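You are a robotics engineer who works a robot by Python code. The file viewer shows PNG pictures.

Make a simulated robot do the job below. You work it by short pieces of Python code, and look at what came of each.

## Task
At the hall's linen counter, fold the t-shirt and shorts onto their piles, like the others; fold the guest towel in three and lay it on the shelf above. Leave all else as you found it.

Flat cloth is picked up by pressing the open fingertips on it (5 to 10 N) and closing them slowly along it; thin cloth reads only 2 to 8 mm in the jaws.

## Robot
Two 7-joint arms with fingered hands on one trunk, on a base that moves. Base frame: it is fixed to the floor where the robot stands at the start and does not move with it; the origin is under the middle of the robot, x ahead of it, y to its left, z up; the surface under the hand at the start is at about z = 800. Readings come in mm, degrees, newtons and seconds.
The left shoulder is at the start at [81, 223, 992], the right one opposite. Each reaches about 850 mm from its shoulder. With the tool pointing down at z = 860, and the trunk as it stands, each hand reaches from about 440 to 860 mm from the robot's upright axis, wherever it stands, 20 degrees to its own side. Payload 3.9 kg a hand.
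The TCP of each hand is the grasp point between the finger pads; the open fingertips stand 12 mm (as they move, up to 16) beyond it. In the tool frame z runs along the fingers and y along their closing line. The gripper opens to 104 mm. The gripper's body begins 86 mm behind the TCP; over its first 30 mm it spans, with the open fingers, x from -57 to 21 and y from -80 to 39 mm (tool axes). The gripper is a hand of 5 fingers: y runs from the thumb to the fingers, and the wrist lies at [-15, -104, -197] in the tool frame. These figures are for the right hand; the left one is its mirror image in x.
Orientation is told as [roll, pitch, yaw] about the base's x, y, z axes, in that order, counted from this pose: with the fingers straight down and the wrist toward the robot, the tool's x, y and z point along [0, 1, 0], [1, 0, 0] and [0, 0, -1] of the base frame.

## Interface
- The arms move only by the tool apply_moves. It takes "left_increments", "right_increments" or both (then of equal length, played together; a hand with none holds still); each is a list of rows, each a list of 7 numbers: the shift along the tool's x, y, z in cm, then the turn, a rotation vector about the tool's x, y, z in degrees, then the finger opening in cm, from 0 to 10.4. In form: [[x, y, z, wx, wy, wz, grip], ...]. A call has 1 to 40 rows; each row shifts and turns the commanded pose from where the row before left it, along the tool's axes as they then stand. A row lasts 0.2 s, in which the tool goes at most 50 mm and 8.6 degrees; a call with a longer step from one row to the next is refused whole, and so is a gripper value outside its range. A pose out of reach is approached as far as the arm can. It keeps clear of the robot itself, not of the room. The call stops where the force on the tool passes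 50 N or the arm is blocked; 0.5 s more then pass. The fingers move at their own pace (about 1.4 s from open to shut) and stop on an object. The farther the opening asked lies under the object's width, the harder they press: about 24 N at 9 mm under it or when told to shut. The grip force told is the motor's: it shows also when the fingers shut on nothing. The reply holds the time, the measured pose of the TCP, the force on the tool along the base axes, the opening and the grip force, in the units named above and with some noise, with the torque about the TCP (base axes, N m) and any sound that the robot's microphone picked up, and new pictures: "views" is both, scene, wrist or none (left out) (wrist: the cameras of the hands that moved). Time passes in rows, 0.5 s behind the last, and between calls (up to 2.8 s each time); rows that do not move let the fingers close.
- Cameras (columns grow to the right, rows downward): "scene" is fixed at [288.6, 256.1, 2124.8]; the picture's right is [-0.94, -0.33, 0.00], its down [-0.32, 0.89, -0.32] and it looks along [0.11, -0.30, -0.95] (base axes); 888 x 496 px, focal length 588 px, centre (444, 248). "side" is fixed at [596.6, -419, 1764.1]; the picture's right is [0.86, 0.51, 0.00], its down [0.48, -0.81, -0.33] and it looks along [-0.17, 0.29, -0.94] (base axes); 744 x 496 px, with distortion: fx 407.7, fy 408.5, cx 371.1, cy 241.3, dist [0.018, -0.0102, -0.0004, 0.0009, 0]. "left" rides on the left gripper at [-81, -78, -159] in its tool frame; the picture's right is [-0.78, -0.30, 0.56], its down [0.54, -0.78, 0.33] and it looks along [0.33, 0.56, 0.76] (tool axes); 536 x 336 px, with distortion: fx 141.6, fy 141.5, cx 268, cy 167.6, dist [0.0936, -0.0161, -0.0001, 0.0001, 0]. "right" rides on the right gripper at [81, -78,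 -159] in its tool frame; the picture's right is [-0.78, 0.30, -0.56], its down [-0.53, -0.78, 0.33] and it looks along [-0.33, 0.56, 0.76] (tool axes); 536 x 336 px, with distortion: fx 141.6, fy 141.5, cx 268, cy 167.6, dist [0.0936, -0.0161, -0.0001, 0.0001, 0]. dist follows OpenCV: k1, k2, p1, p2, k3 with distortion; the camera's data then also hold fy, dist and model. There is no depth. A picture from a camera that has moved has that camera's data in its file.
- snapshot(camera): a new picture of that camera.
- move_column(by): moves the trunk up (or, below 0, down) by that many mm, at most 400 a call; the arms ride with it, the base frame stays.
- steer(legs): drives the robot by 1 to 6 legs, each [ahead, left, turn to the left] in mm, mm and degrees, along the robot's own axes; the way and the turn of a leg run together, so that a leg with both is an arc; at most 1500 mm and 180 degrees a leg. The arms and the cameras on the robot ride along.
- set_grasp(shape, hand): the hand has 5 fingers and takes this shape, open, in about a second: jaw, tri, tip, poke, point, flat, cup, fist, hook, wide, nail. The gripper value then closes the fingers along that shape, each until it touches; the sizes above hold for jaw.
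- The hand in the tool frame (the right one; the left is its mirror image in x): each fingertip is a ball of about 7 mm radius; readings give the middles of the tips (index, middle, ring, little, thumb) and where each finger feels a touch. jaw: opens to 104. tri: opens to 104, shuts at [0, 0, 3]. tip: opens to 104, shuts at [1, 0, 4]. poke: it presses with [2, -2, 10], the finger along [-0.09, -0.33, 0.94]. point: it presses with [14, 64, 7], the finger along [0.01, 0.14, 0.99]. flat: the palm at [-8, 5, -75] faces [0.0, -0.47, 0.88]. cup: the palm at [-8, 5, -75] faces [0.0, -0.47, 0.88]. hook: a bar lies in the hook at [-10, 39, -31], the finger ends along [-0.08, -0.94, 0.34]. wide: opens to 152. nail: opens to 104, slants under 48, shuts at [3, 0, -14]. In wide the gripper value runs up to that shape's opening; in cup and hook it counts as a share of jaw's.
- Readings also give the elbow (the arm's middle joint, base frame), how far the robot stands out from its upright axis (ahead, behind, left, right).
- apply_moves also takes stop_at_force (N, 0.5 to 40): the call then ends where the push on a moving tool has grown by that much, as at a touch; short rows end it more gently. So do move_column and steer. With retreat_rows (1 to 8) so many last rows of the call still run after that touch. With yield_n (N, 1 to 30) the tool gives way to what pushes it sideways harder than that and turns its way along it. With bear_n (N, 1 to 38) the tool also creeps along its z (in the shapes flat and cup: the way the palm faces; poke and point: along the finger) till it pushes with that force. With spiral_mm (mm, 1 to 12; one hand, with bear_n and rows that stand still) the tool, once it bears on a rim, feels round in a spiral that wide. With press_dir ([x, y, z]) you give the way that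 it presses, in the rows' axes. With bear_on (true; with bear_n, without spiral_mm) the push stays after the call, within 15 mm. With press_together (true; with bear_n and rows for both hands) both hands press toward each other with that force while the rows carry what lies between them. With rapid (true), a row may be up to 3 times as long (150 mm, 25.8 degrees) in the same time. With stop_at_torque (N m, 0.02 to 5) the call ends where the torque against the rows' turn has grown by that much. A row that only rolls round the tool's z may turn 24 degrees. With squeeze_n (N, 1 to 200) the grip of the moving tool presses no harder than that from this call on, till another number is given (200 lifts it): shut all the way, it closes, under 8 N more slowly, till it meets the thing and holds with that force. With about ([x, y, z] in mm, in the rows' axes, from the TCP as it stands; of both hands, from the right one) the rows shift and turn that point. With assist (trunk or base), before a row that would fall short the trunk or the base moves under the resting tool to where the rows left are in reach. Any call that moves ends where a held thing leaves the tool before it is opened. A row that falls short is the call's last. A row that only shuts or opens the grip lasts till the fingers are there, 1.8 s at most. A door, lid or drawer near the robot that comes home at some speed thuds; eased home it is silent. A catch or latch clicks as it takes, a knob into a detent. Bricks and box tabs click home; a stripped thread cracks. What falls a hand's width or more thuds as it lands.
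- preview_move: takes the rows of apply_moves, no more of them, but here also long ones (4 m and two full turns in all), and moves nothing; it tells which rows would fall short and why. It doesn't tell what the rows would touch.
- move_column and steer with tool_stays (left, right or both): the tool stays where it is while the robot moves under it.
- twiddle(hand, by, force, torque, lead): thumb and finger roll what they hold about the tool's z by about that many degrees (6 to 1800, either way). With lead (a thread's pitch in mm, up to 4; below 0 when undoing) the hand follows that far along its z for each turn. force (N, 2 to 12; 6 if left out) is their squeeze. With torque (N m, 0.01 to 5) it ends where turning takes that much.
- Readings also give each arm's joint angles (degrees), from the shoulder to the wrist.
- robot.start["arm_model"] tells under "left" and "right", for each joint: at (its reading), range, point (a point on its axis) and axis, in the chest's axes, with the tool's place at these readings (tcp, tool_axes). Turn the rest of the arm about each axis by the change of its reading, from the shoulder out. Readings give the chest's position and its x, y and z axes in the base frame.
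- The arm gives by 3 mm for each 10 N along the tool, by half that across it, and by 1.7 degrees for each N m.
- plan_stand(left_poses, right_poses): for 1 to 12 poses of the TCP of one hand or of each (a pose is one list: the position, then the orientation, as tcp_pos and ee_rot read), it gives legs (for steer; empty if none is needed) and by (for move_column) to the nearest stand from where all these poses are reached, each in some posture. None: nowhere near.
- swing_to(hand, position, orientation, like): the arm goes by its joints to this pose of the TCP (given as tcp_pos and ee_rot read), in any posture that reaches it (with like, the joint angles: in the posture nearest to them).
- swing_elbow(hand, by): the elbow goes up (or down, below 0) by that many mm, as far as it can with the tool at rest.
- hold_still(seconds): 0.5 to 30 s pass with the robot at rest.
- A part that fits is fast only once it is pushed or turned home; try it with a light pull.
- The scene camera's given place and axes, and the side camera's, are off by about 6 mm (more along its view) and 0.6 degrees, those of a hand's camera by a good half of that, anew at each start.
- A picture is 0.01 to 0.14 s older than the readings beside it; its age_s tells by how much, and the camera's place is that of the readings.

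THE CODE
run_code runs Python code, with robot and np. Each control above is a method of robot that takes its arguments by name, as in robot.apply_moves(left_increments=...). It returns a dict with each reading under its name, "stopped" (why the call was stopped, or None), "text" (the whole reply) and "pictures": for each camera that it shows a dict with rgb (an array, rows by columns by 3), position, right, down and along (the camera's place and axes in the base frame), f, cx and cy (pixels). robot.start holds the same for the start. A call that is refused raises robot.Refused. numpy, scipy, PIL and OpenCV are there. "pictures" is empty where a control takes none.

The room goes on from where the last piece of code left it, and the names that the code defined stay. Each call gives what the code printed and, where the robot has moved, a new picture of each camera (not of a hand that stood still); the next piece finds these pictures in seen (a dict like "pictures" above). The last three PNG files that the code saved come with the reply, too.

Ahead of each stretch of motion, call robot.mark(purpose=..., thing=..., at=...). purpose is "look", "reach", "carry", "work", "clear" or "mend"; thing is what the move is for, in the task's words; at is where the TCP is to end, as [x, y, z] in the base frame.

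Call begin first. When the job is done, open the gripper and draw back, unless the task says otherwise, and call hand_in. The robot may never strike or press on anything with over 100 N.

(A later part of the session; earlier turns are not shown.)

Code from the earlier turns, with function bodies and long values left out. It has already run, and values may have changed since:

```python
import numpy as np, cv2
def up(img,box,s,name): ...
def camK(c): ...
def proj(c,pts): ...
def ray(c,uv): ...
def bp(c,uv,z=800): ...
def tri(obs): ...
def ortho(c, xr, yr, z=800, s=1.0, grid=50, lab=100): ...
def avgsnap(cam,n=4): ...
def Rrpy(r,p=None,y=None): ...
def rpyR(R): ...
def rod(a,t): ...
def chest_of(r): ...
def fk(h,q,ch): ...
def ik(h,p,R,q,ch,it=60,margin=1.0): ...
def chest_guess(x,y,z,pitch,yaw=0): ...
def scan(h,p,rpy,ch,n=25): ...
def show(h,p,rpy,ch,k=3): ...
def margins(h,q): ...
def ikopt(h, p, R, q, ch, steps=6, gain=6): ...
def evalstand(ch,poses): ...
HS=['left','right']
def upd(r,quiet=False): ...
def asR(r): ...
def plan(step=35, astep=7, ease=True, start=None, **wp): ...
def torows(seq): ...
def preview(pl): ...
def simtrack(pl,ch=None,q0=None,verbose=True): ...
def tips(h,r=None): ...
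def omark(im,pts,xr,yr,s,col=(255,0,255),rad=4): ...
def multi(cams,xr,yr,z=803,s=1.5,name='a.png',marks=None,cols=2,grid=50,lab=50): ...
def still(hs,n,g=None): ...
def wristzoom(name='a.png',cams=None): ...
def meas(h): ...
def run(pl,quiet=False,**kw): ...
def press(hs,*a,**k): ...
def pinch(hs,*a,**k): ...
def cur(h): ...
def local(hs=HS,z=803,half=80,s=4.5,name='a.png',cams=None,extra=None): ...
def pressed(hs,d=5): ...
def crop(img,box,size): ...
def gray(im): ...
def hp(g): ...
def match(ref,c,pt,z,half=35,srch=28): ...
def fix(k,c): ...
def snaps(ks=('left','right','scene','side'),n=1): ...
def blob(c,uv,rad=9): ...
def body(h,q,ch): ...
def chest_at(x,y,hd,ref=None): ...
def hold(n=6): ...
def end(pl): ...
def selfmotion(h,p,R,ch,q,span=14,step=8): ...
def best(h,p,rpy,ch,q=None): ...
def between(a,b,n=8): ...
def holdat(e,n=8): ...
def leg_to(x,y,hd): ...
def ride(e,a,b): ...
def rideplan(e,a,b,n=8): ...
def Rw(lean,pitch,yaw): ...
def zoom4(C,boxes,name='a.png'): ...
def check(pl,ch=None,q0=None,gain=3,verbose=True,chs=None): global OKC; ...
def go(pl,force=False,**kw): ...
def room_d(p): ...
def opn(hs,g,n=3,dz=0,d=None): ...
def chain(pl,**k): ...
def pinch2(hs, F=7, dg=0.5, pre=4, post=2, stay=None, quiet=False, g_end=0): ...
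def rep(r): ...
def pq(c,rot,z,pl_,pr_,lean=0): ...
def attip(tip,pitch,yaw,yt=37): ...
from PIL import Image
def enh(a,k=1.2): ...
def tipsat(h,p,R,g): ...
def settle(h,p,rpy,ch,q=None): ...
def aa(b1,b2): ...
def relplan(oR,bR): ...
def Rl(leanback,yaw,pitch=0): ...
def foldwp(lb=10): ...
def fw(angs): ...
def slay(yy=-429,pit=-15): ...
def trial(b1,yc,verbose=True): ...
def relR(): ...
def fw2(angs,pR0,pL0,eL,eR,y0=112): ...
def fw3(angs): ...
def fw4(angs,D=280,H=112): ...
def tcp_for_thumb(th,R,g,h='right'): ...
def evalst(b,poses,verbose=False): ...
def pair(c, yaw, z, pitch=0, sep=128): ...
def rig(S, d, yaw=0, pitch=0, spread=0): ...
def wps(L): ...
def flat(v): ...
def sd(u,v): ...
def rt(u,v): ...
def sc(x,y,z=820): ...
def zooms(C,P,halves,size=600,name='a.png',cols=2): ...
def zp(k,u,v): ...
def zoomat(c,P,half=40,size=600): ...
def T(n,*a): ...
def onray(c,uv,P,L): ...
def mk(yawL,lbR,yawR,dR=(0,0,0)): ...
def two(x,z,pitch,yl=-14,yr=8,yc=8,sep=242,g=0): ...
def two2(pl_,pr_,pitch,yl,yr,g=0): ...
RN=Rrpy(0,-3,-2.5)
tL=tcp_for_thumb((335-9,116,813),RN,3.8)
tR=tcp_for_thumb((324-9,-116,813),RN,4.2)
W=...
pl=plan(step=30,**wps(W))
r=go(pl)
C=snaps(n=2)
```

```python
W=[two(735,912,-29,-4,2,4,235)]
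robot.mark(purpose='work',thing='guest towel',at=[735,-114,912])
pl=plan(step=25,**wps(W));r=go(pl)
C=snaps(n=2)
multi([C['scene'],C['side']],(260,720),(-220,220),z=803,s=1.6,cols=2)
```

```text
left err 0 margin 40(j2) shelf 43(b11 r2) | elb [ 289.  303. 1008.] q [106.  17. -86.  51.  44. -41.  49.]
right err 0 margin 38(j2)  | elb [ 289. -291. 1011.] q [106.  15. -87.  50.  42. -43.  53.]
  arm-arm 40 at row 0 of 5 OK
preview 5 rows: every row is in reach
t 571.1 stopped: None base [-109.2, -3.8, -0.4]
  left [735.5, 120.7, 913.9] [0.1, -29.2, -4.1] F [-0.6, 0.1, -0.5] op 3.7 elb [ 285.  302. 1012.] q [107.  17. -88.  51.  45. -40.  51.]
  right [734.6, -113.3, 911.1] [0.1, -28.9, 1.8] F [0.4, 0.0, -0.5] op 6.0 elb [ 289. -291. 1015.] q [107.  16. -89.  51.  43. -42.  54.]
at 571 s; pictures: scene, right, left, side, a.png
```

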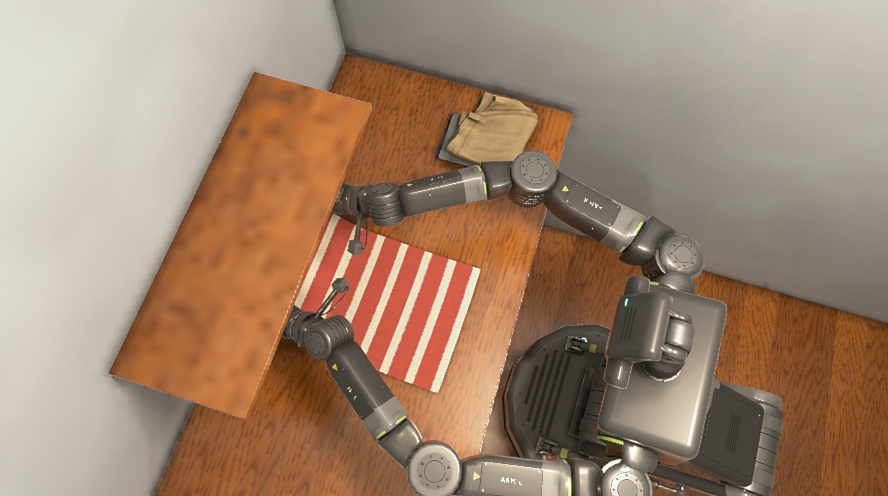

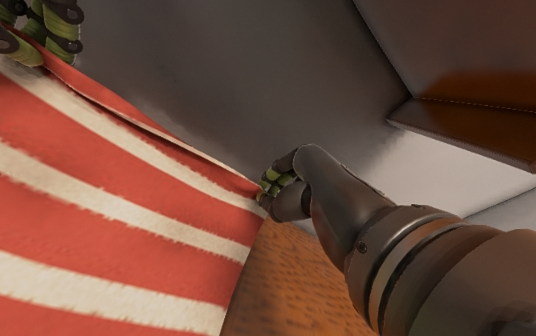

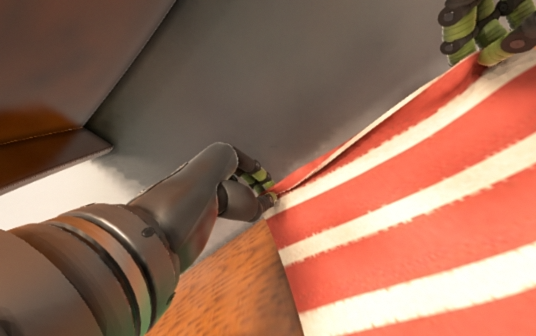

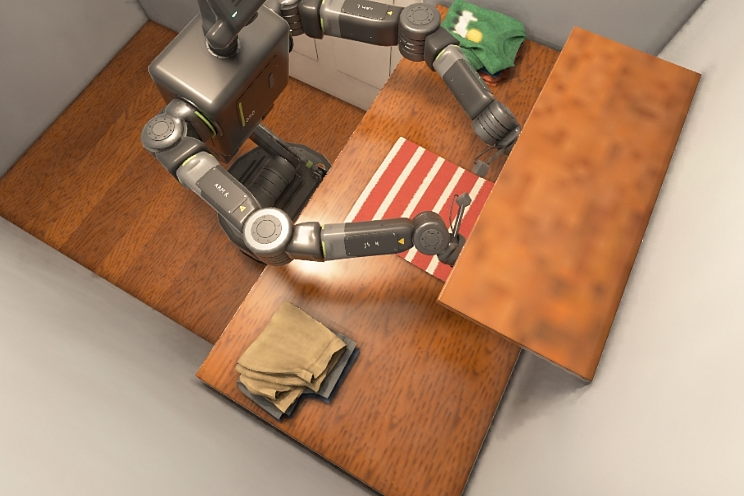

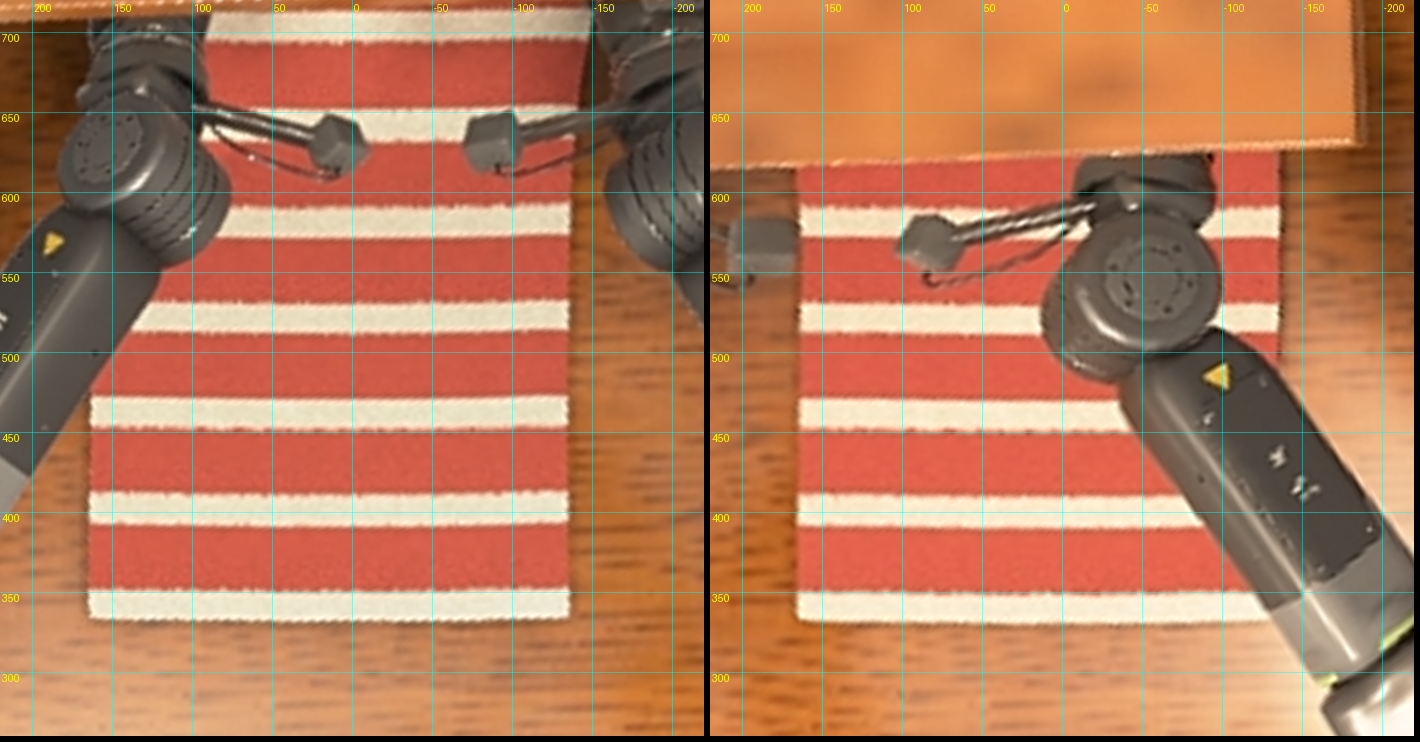

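```python
W=[two2((678,123,916),(679,-110,916),-24,-3,2),two2((614,125,905),(616,-108,905),-19,-2,1),two2((568,126,873),(571,-107,873),-14,0,0),two2((544,127,828),(547,-106,828),-8,0,0)]
robot.mark(purpose='work',thing='guest towel',at=[547,-106,828])
pl=plan(step=22,**wps(W));r=go(pl,force=False)
C=snaps(n=2)
multi([C['scene'],C['left'],C['right']],(420,720),(-180,200),z=808,s=1.3,cols=3)
```

```text
left err 0 margin 42(j2) shelf 45(b11 r0) | elb [250. 397. 992.] q [103.  35. -86.  96.  49. -72.  67.]
right err 0 margin 40(j2)  | elb [ 257. -379.  995.] q [103.  32. -87.  94.  49. -73.  68.]
  arm-arm 23 at row 9 of 13 OK
preview 13 rows: every row is in reach
t 574.3 stopped: None base [-109.2, -3.8, -0.4]
  left [545.0, 127.4, 828.0] [-0.2, -7.7, 0.4] F [0.4, -0.8, 0.8] op 3.4 elb [ 248.  397. 1010.] q [107.  36. -92.  96.  51. -70.  69.]
  right [546.0, -105.9, 828.4] [-0.2, -8.3, 0.3] F [0.4, 0.3, -0.1] op 4.3 elb [ 258. -380. 1012.] q [107.  32. -92.  94.  51. -70.  70.]
at 577 s; pictures: scene, right, left, side, a.png
```

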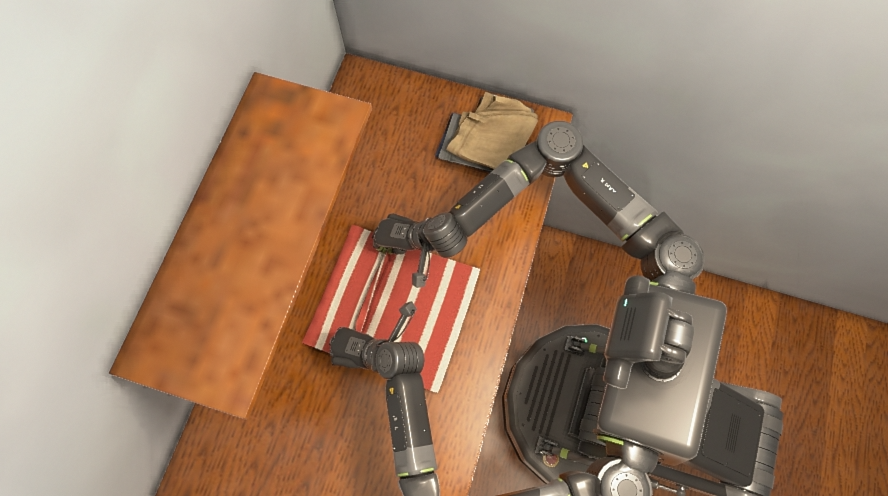

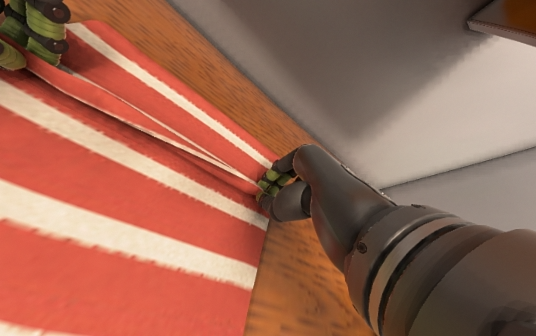

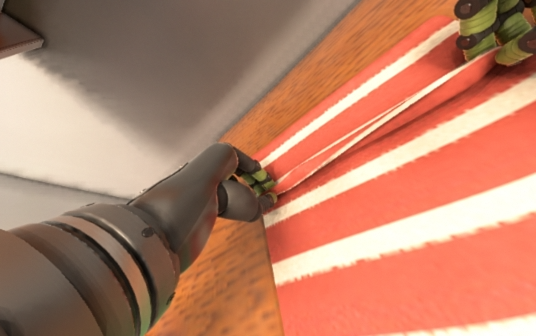

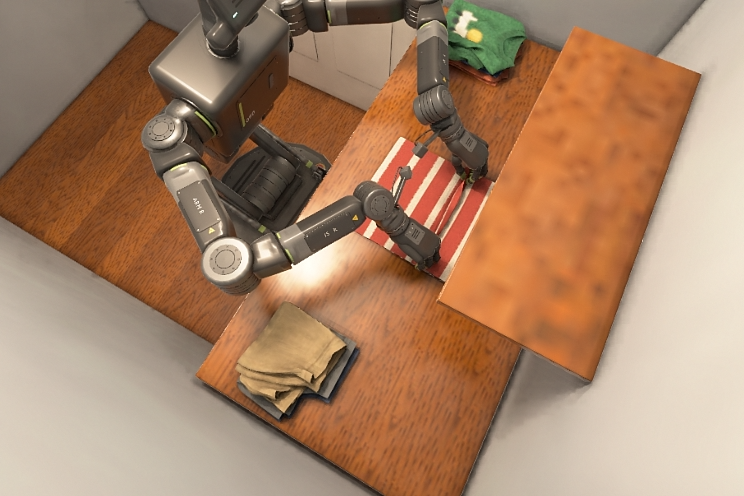

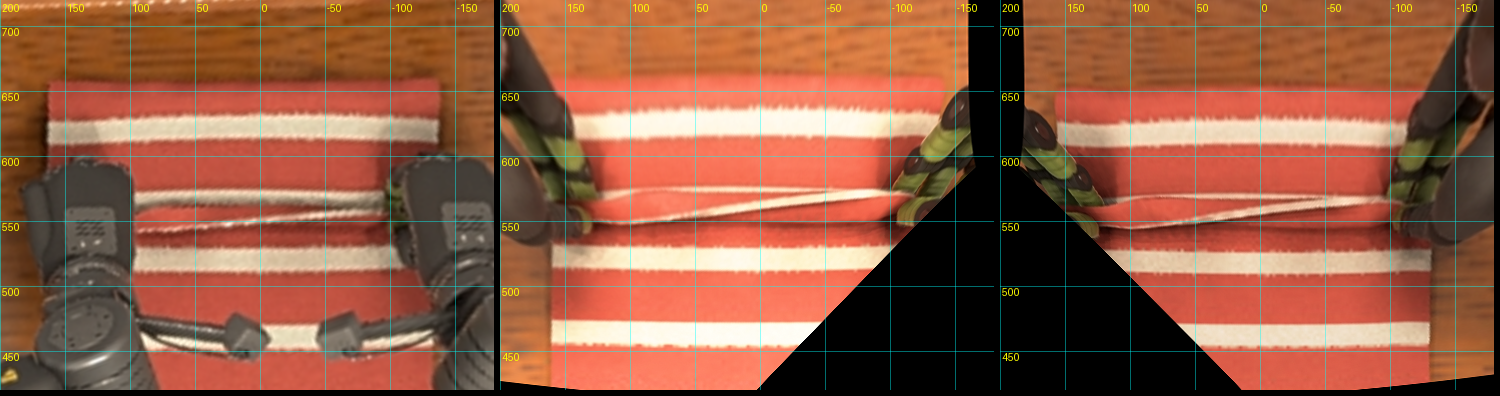

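```python
E={h:cur(h) for h in HS};pl={}
for h in HS:
    p,R=E[h];y=flat(R[:,1])
    pl[h]=[(p,R,0)]+[(p+[0,0,3*k/4]-y*21*k/4,R,4.6) for k in (1,2,3,4)]
pl=chain(pl,step=15,**{h:[(pl[h][-1][0]+[-6,0,26],None,4.6)] for h in HS})
robot.mark(purpose='clear',thing='guest towel',at=list(pl['right'][-1][0].round()))
r=go(pl,force=False)
C=snaps(n=2)
multi([C['scene'],C['left'],C['right']],(420,720),(-180,200),z=808,s=1.3,cols=3)
```

```text
left err 0 margin 40(j6)  | elb [ 243.  407. 1021.] q [109.  37. -89. 102.  54. -75.  70.]
right err 0 margin 40(j6)  | elb [ 248. -390. 1023.] q [110.  34. -90. 101.  53. -75.  71.]
  arm-arm 23 at row 7 of 8 OK
preview 8 rows: every row is in reach
t 579.5 stopped: None base [-109.2, -3.8, -0.4]
  left [515.2, 126.2, 856.7] [-0.2, -7.8, 0.4] F [-0.1, -0.3, -0.7] op 45.9 elb [ 238.  409. 1025.] q [110.  38. -91. 103.  54. -74.  71.]
  right [519.6, -106.4, 857.7] [-0.2, -8.3, 0.3] F [-0.6, -0.5, 0.5] op 44.7 elb [ 245. -390. 1029.] q [110.  34. -91. 101.  53. -74.  72.]
at 580 s; pictures: scene, right, left, side, a.png
```

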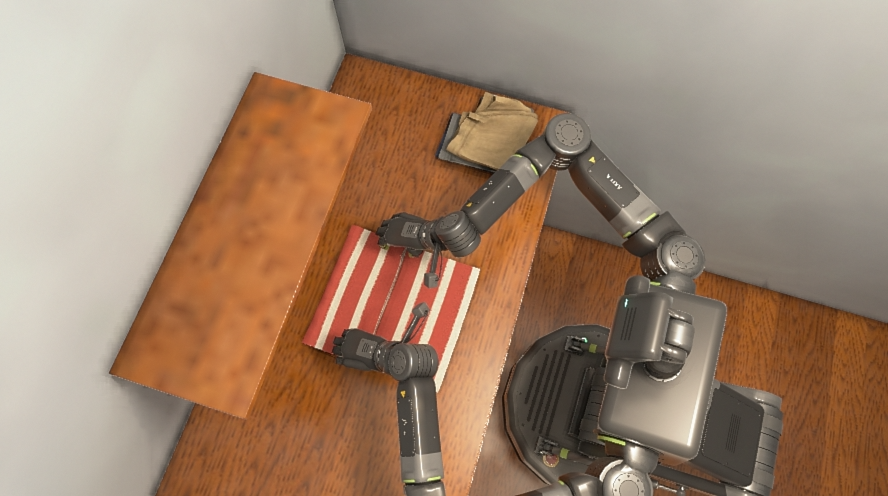

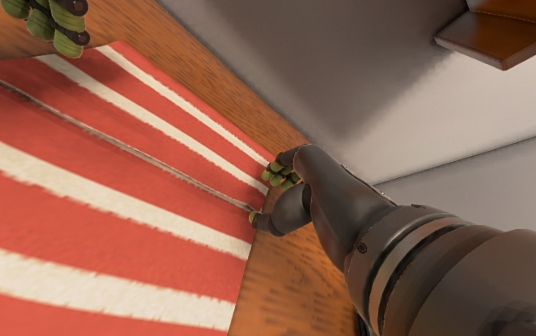

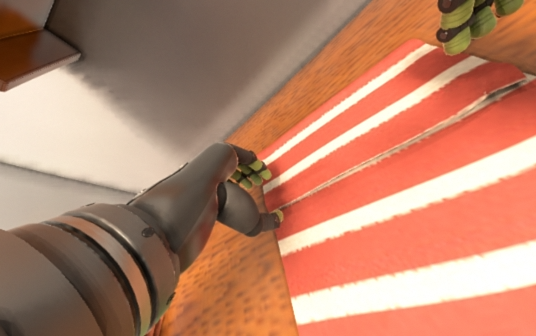

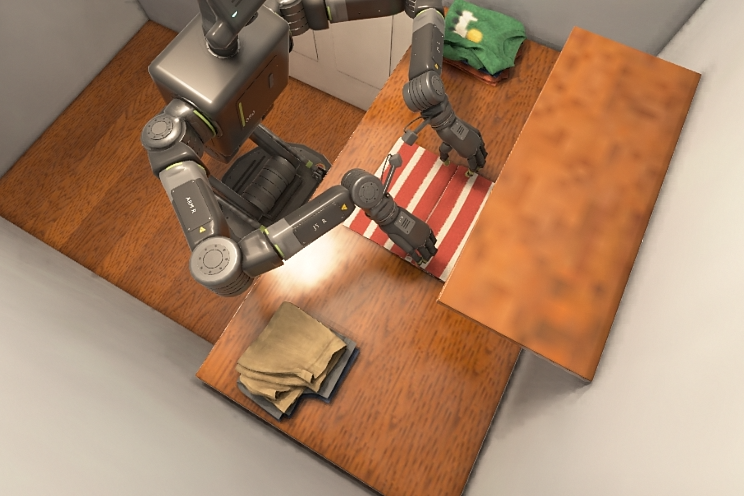

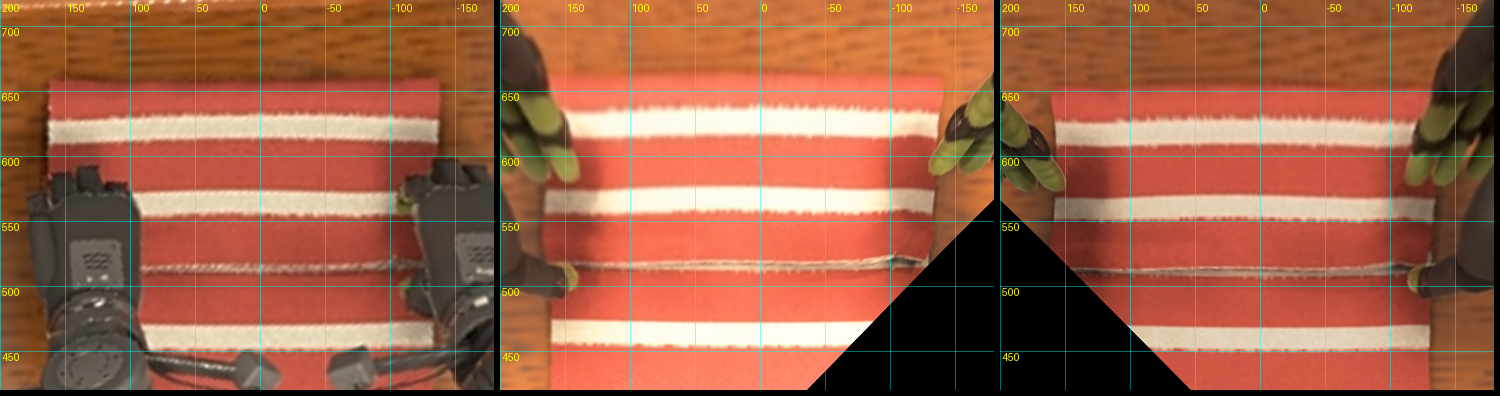

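```python
RN=Rrpy(0,-3,0)
tL=tcp_for_thumb((333-9,135,813),RN,4.2);tR=tcp_for_thumb((333-9,-106,813),RN,4.2)
robot.mark(purpose='reach',thing='guest towel',at=list(tR.round()))
pl=plan(step=32,left=[((410,133,862),(0,-5,0),4.2),(tL+[0,0,14],RN,4.2)],right=[((410,-106,862),(0,-5,0),4.2),(tR+[0,0,14],RN,4.2)])
r=go(pl,force=False)
C=snaps(n=2)
local(HS,z=803,half=60,s=4.5,name='b.png',cams=C)
```

```text
left err 0 margin 9(j4)  | elb [ 205.  451. 1038.] q [114.  47. -95. 135.  57. -86.  90.]
right err 0 margin 11(j4)  | elb [ 222. -423. 1048.] q [116.  41. -97. 133.  57. -87.  94.]
  arm-arm 23 at row 0 of 8 OK
preview 8 rows: every row is in reach
t 581.6 stopped: None base [-109.2, -3.8, -0.4]
  left [354.0, 137.2, 831.5] [-0.3, -3.0, -0.1] F [0.1, 0.1, -0.7] op 42.6 elb [ 200.  452. 1020.] q [110.  48. -91. 135.  55. -88.  88.]
  right [352.7, -106.0, 833.0] [-0.1, -3.0, -0.3] F [0.3, 0.2, -0.3] op 42.0 elb [ 227. -426. 1023.] q [111.  41. -91. 133.  56. -90.  92.]
at 582 s; pictures: scene, right, left, side, b.png
```

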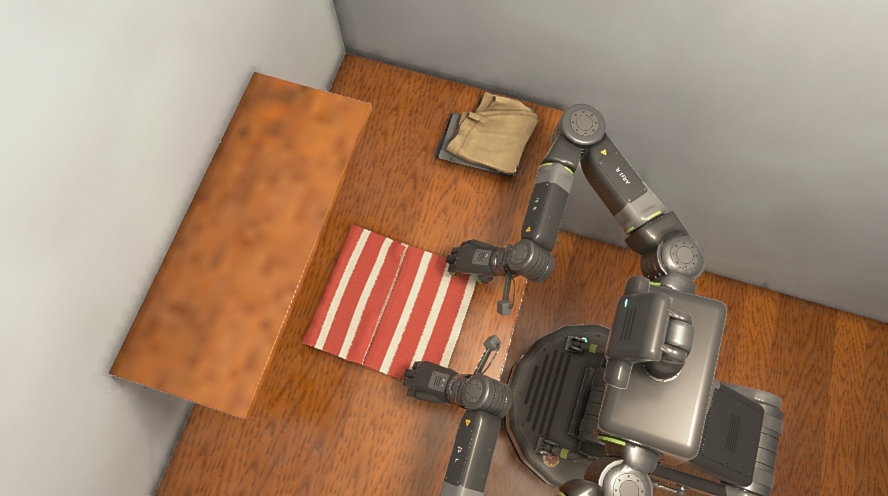

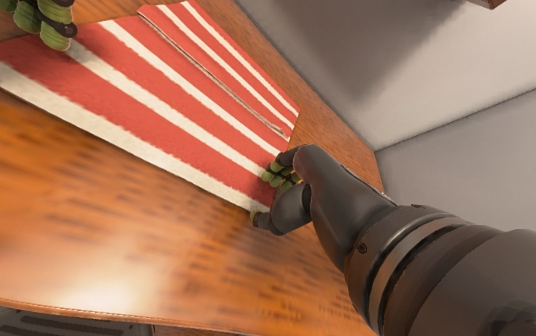

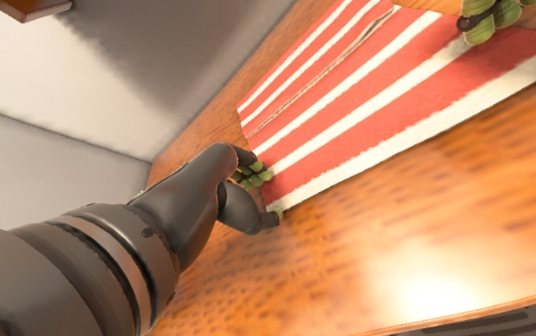

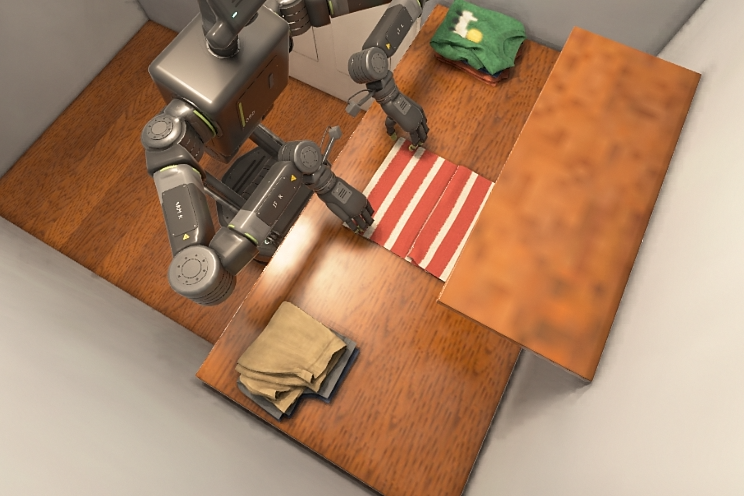

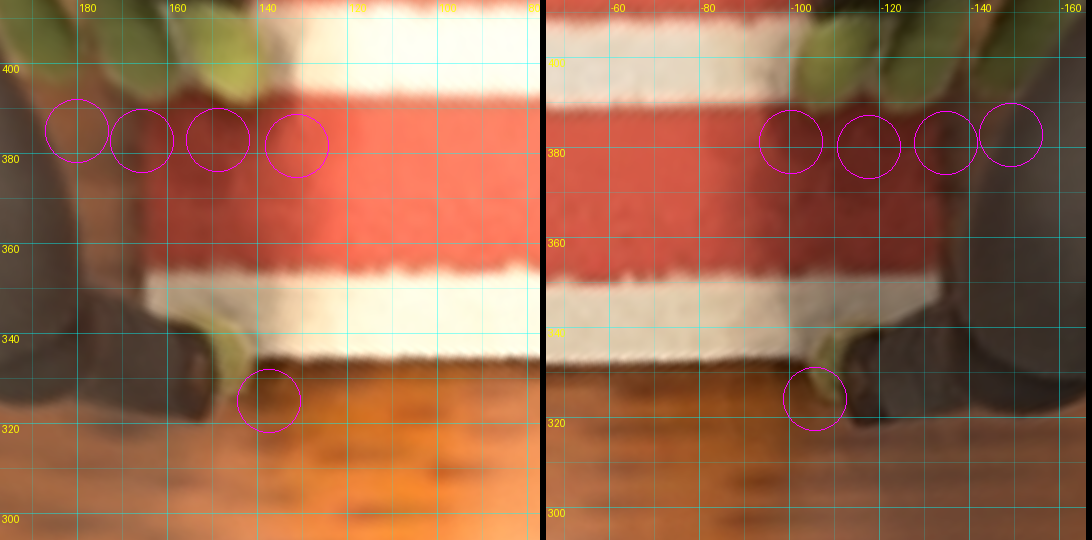

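```python
pl=plan(step=12,left=[(tL+[-0.5,0,-1],RN,4.2)],right=[(tR+[-0.5,0,-1],RN,4.2)])
r=go(pl,force=True)
if r:
    robot.mark(purpose='work',thing='guest towel',at=list(tR.round()))
    r=pinch(HS,F=7,pre=2,squeeze_n=15)
    C=snaps(n=2)
    o=Image.new('RGB',(1000,500))
    o.paste(zoomat(C['left'],meas('left')[0],40,500)[0],(0,0));o.paste(zoomat(C['right'],meas('right')[0],40,500)[0],(500,0));o.save('b.png')
    multi([C['scene'],C['side']],(300,700),(-180,200),z=806,s=1.5,cols=2)
```

```text
left err 0 margin 9(j4)  | elb [ 207.  451. 1022.] q [111.  47. -94. 135.  54. -87.  90.]
right err 0 margin 11(j4)  | elb [ 226. -423. 1029.] q [112.  41. -95. 133.  54. -88.  94.]
  arm-arm 31 at row 1 of 2 OK
preview 2 rows: every row is in reach
t 582.6 stopped: None base [-109.2, -3.8, -0.4]
  left [351.4, 133.9, 815.3] [0.6, -3.3, -0.2] F [-0.5, 0.3, -0.5] op 42.6 elb [ 207.  449. 1013.] q [109.  47. -93. 136.  52. -88.  90.]
  right [352.6, -106.8, 815.7] [-0.1, -3.0, 0.2] F [0.3, 0.0, 0.4] op 42.0 elb [ 226. -423. 1018.] q [108.  42. -92. 134.  53. -90.  92.]
t 586.3 stopped: None base [-109.2, -3.7, -0.4]
  left [352.3, 134.5, 812.9] [0.3, -3.7, 0.0] F [-0.5, 0.3, 7.2] op 13.4 elb [ 207.  449. 1011.] q [108.  47. -93. 135.  51. -88.  90.]
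  right [352.2, -106.5, 812.4] [0.2, -3.3, 0.1] F [1.6, -0.3, 6.5] op 14.4 elb [ 225. -427. 1012.] q [108.  42. -93. 134.  52. -89.  92.]
at 586 s; pictures: scene, right, left, side, b.png, a.png
```

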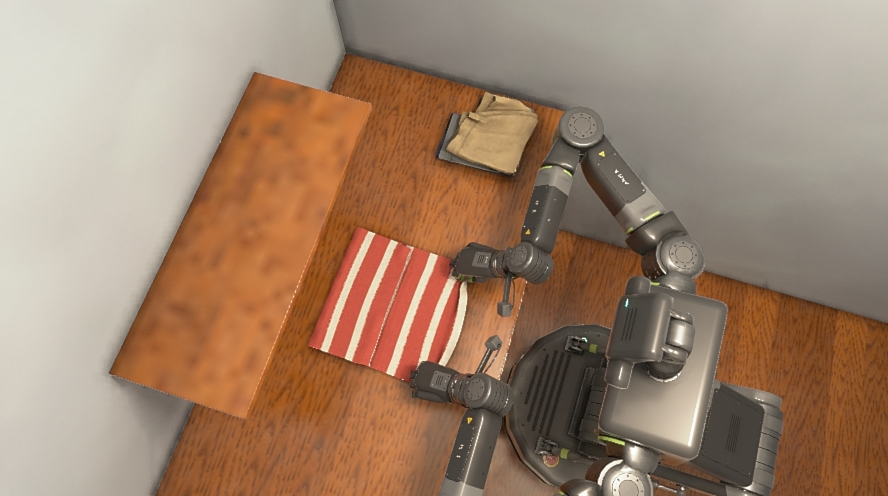

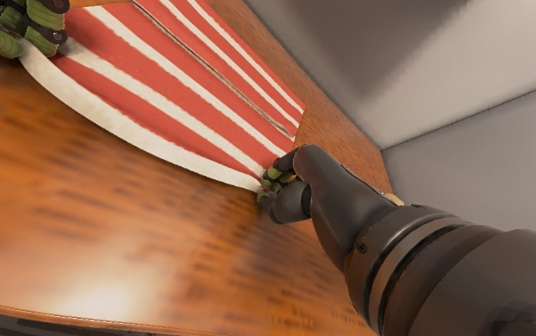

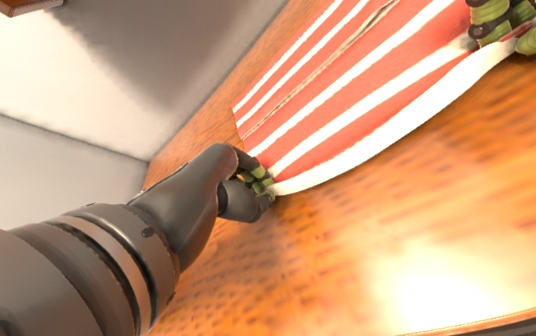

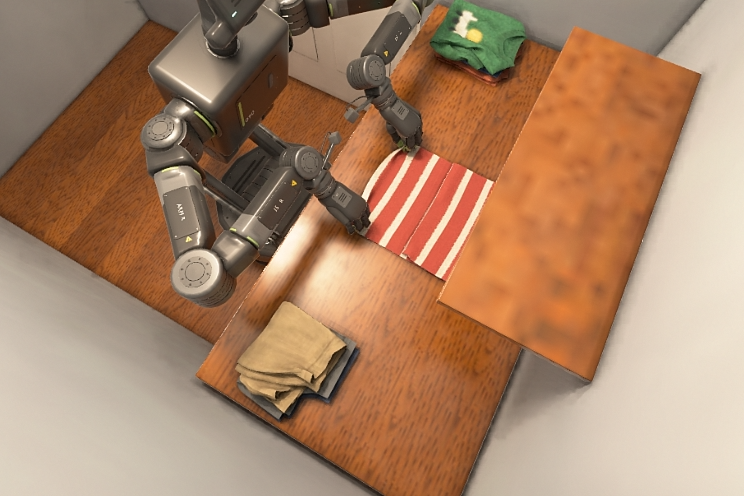

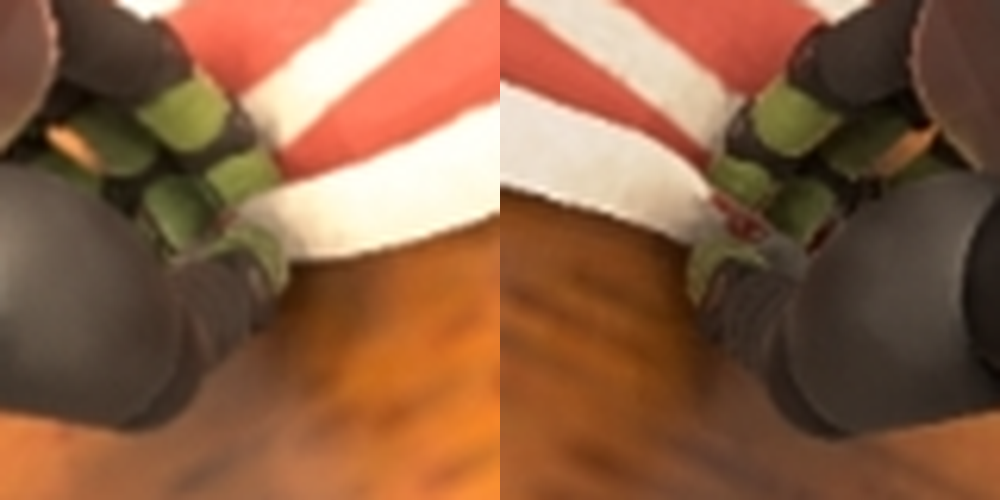

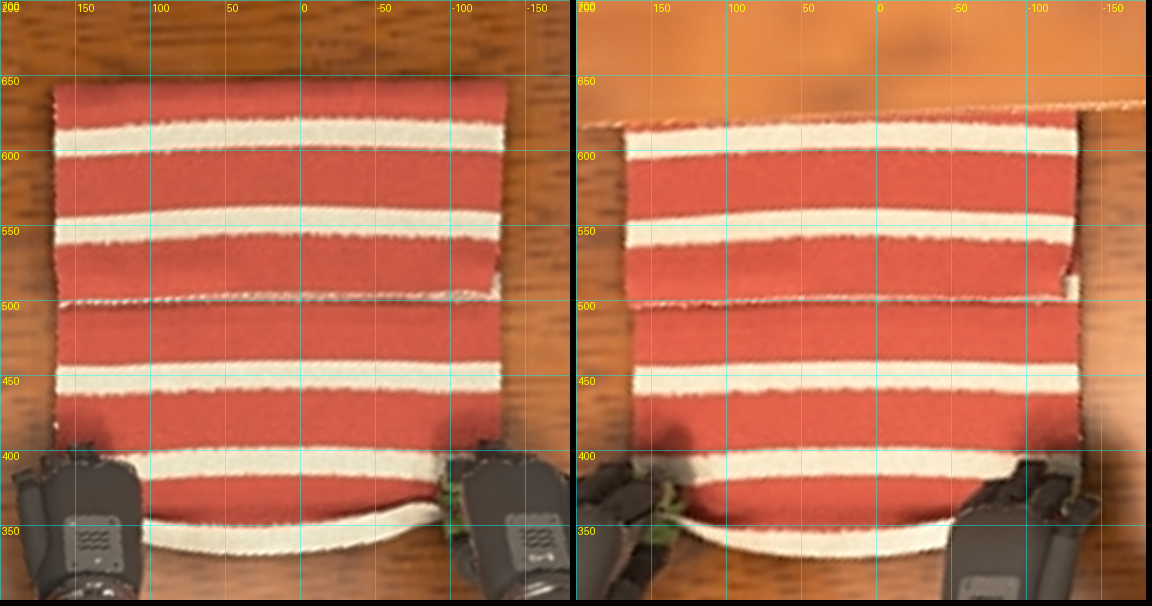

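```python
W=[]
for a in (20,45,70,95,120,145,165,180):
    x=352+254*(1-np.cos(np.radians(a)))/2;z=813+92*np.sin(np.radians(a))+25*a/180
    W.append(two2((x,135,z),(x,-107,z),-3.5,0,0))
robot.mark(purpose='work',thing='guest towel',at=[606,-107,838])
pl=plan(step=22,start=pressed(HS),**wps(W));r=go(pl,force=True)
C=snaps(n=2)
multi([C['scene'],C['left'],C['right']],(420,720),(-180,200),z=812,s=1.3,cols=3)
```

```text
left err 0 margin 9(j4)  | elb [ 268.  357. 1018.] q [108.  27. -91.  74.  62. -65.  53.]
right err 0 margin 11(j4)  | elb [ 273. -334. 1021.] q [109.  24. -92.  72.  62. -65.  55.]
  arm-arm 31 at row 0 of 18 OK
preview 18 rows: every row is in reach
t 590.6 stopped: None base [-109.2, -3.8, -0.4]
  left [603.8, 135.2, 835.7] [0.3, -3.0, -0.1] F [-0.2, 0.2, 0.9] op 9.9 elb [ 265.  358. 1015.] q [107.  28. -90.  75.  61. -66.  53.]
  right [603.9, -105.5, 837.0] [-0.2, -3.0, 0.3] F [0.3, 1.0, -0.2] op 10.4 elb [ 276. -337. 1014.] q [107.  24. -90.  73.  60. -67.  55.]
at 591 s; pictures: scene, right, left, side, a.png
```

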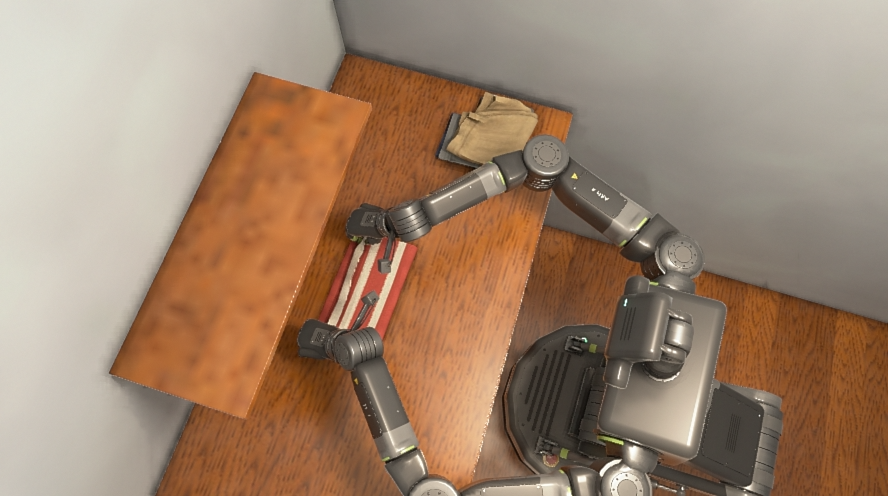

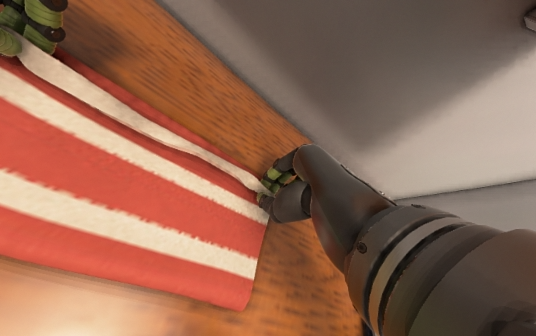

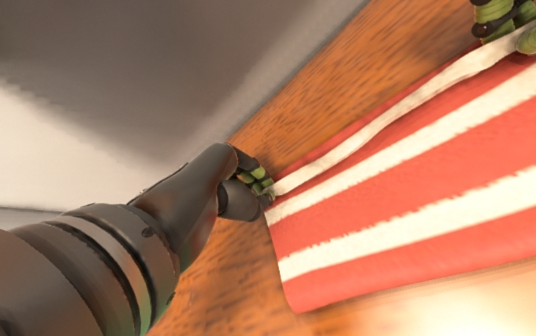

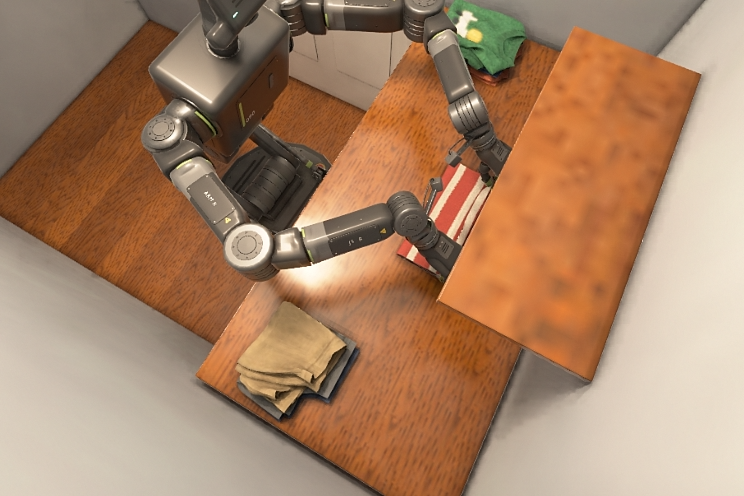

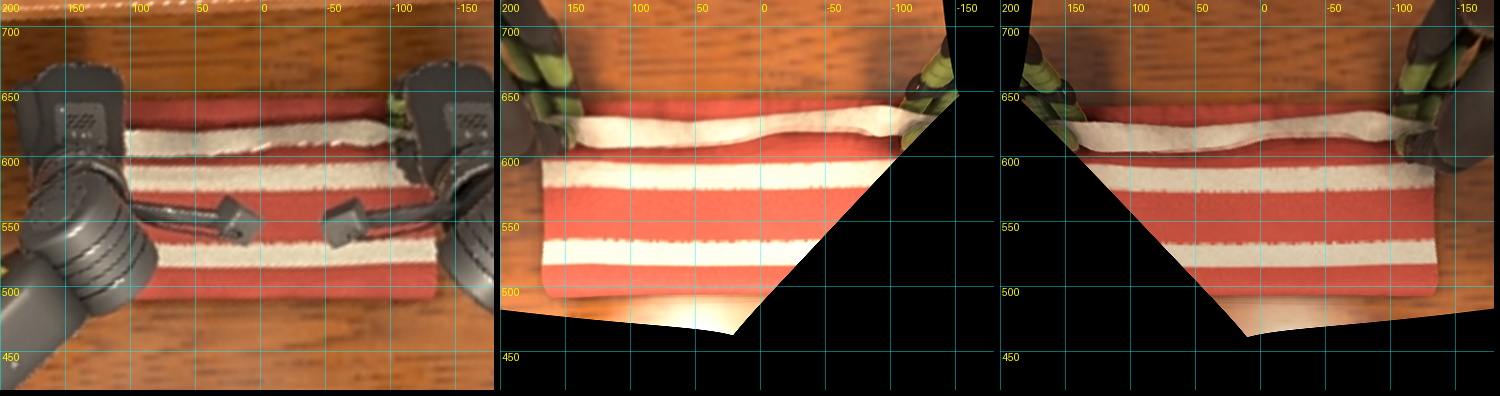

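```python
E={h:cur(h) for h in HS};pl={}
for h in HS:
    p,R=E[h];y=flat(R[:,1]);p2=p+[-9,0,1]
    pl[h]=[(p,R,0),(p+[-5,0,1],R,0),(p2,R,0)]+[(p2+[0,0,1*k/4]+y*18*k/4,R,4.6) for k in (1,2,3,4)]
robot.mark(purpose='clear',thing='guest towel',at=list(pl['right'][-1][0].round()))
r=go(pl,force=False)
C=snaps(n=2)
multi([C['scene'],C['left'],C['right']],(420,720),(-180,200),z=812,s=1.3,cols=3)
```

```text
left err 0 margin 47(j6)  | elb [ 273.  351. 1009.] q [106.  26. -88.  72.  61. -67.  51.]
right err 0 margin 45(j2)  | elb [ 279. -328. 1011.] q [107.  22. -88.  70.  60. -67.  52.]
  arm-arm 30 at row 5 of 6 OK
preview 6 rows: every row is in reach
t 592.6 stopped: None base [-109.2, -3.8, -0.4]
  left [615.0, 133.9, 838.3] [0.2, -2.8, -0.1] F [0.4, -0.5, -0.3] op 45.5 elb [ 273.  350. 1013.] q [107.  26. -89.  71.  62. -66.  51.]
  right [613.6, -106.8, 838.5] [-0.2, -3.0, 0.3] F [-0.2, -0.7, 0.6] op 45.7 elb [ 274. -328. 1015.] q [107.  22. -89.  70.  61. -67.  52.]
at 593 s; pictures: scene, right, left, side, a.png
```

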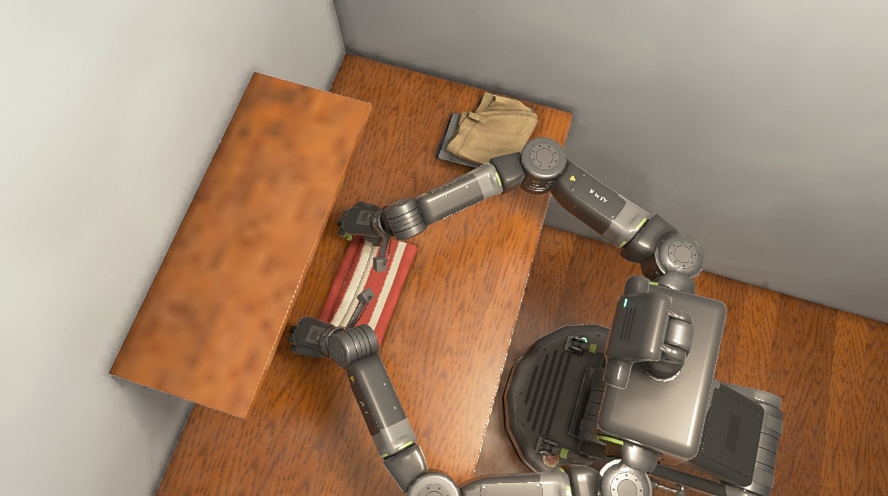

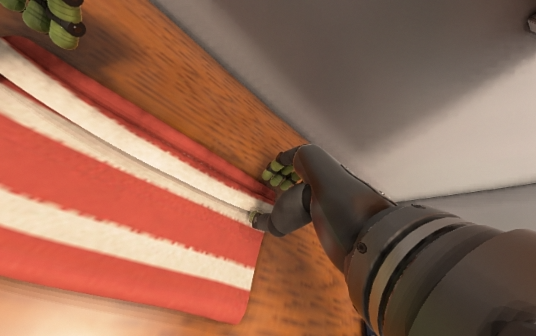

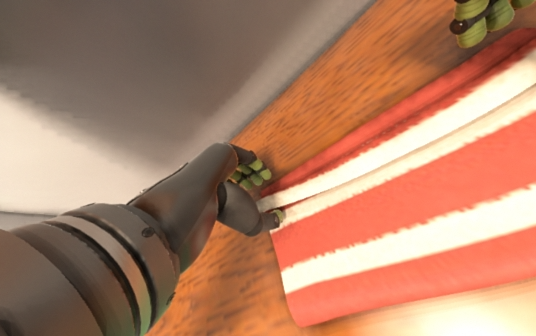

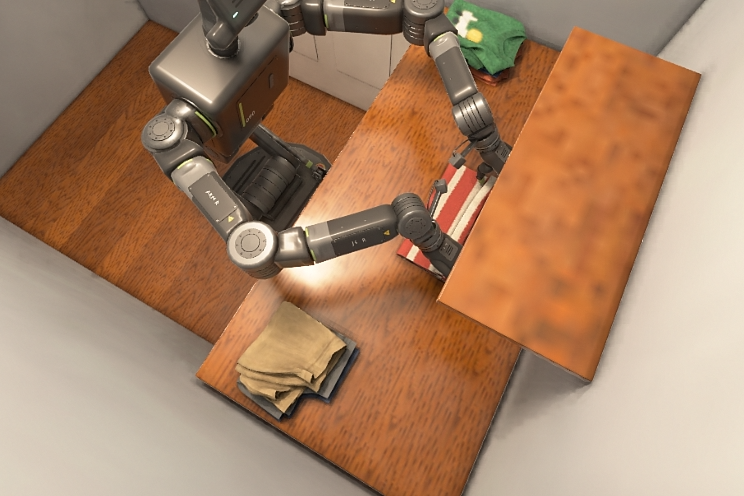

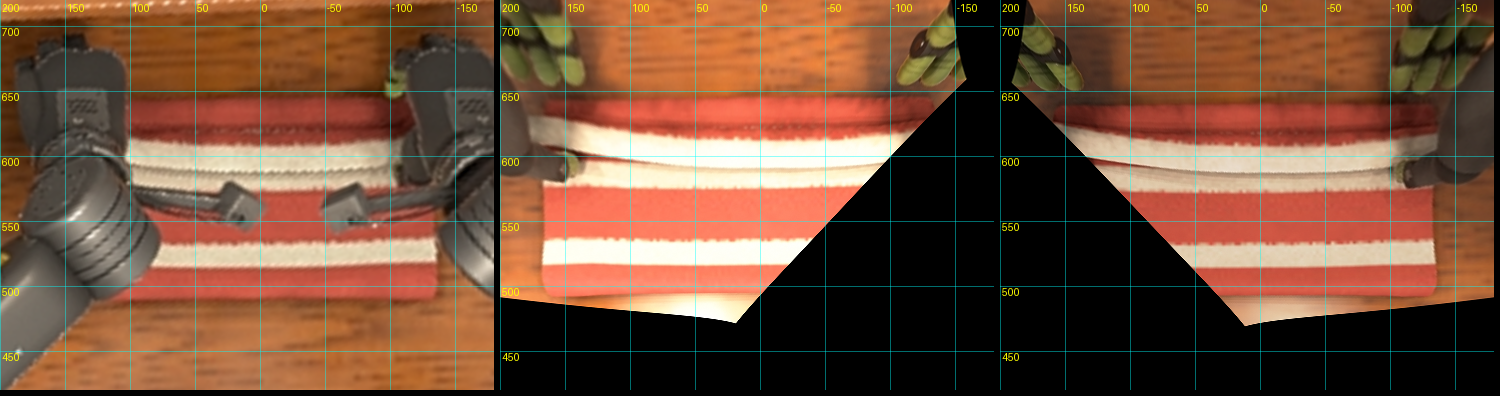

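```python
print(tips('left')[4].round(),tips('right')[4].round())
E={h:cur(h) for h in HS}
wl={h:[(E[h][0]+[4,0,-6],None,4.6),(E[h][0]+[28,0,-5],Rrpy(0,-6,0),4.6),(E[h][0]+[52,0,2],Rrpy(0,-9,0),4.6)] for h in HS}
pl=plan(step=13,**wl)
robot.mark(purpose='work',thing='guest towel',at=list(pl['right'][-1][0].round()))
r=go(pl,force=False)
C=snaps(n=2)
multi([C['scene'],C['left'],C['right']],(420,720),(-180,200),z=812,s=1.3,cols=3)
```

```text
[584. 134. 834.] [ 582. -107.  834.]
left err 0 margin 44(j2)  | elb [ 284.  321. 1000.] q [104.  21. -86.  59.  57. -59.  46.]
right err 0 margin 40(j2)  | elb [ 287. -300. 1001.] q [105.  17. -86.  57.  56. -59.  48.]
  arm-arm 30 at row 0 of 7 OK
preview 7 rows: every row is in reach
t 594.4 stopped: None base [-109.2, -3.8, -0.4]
  left [665.9, 134.7, 840.6] [-0.4, -8.8, -0.1] F [0.5, -0.7, -0.1] op 45.5 elb [ 278.  323. 1004.] q [105.  21. -88.  60.  58. -58.  47.]
  right [666.7, -106.7, 840.0] [0.2, -8.7, -0.1] F [-1.2, -0.5, 0.6] op 45.9 elb [ 287. -301. 1004.] q [106.  17. -88.  57.  58. -59.  48.]
at 594 s; pictures: scene, right, left, side, a.png
```

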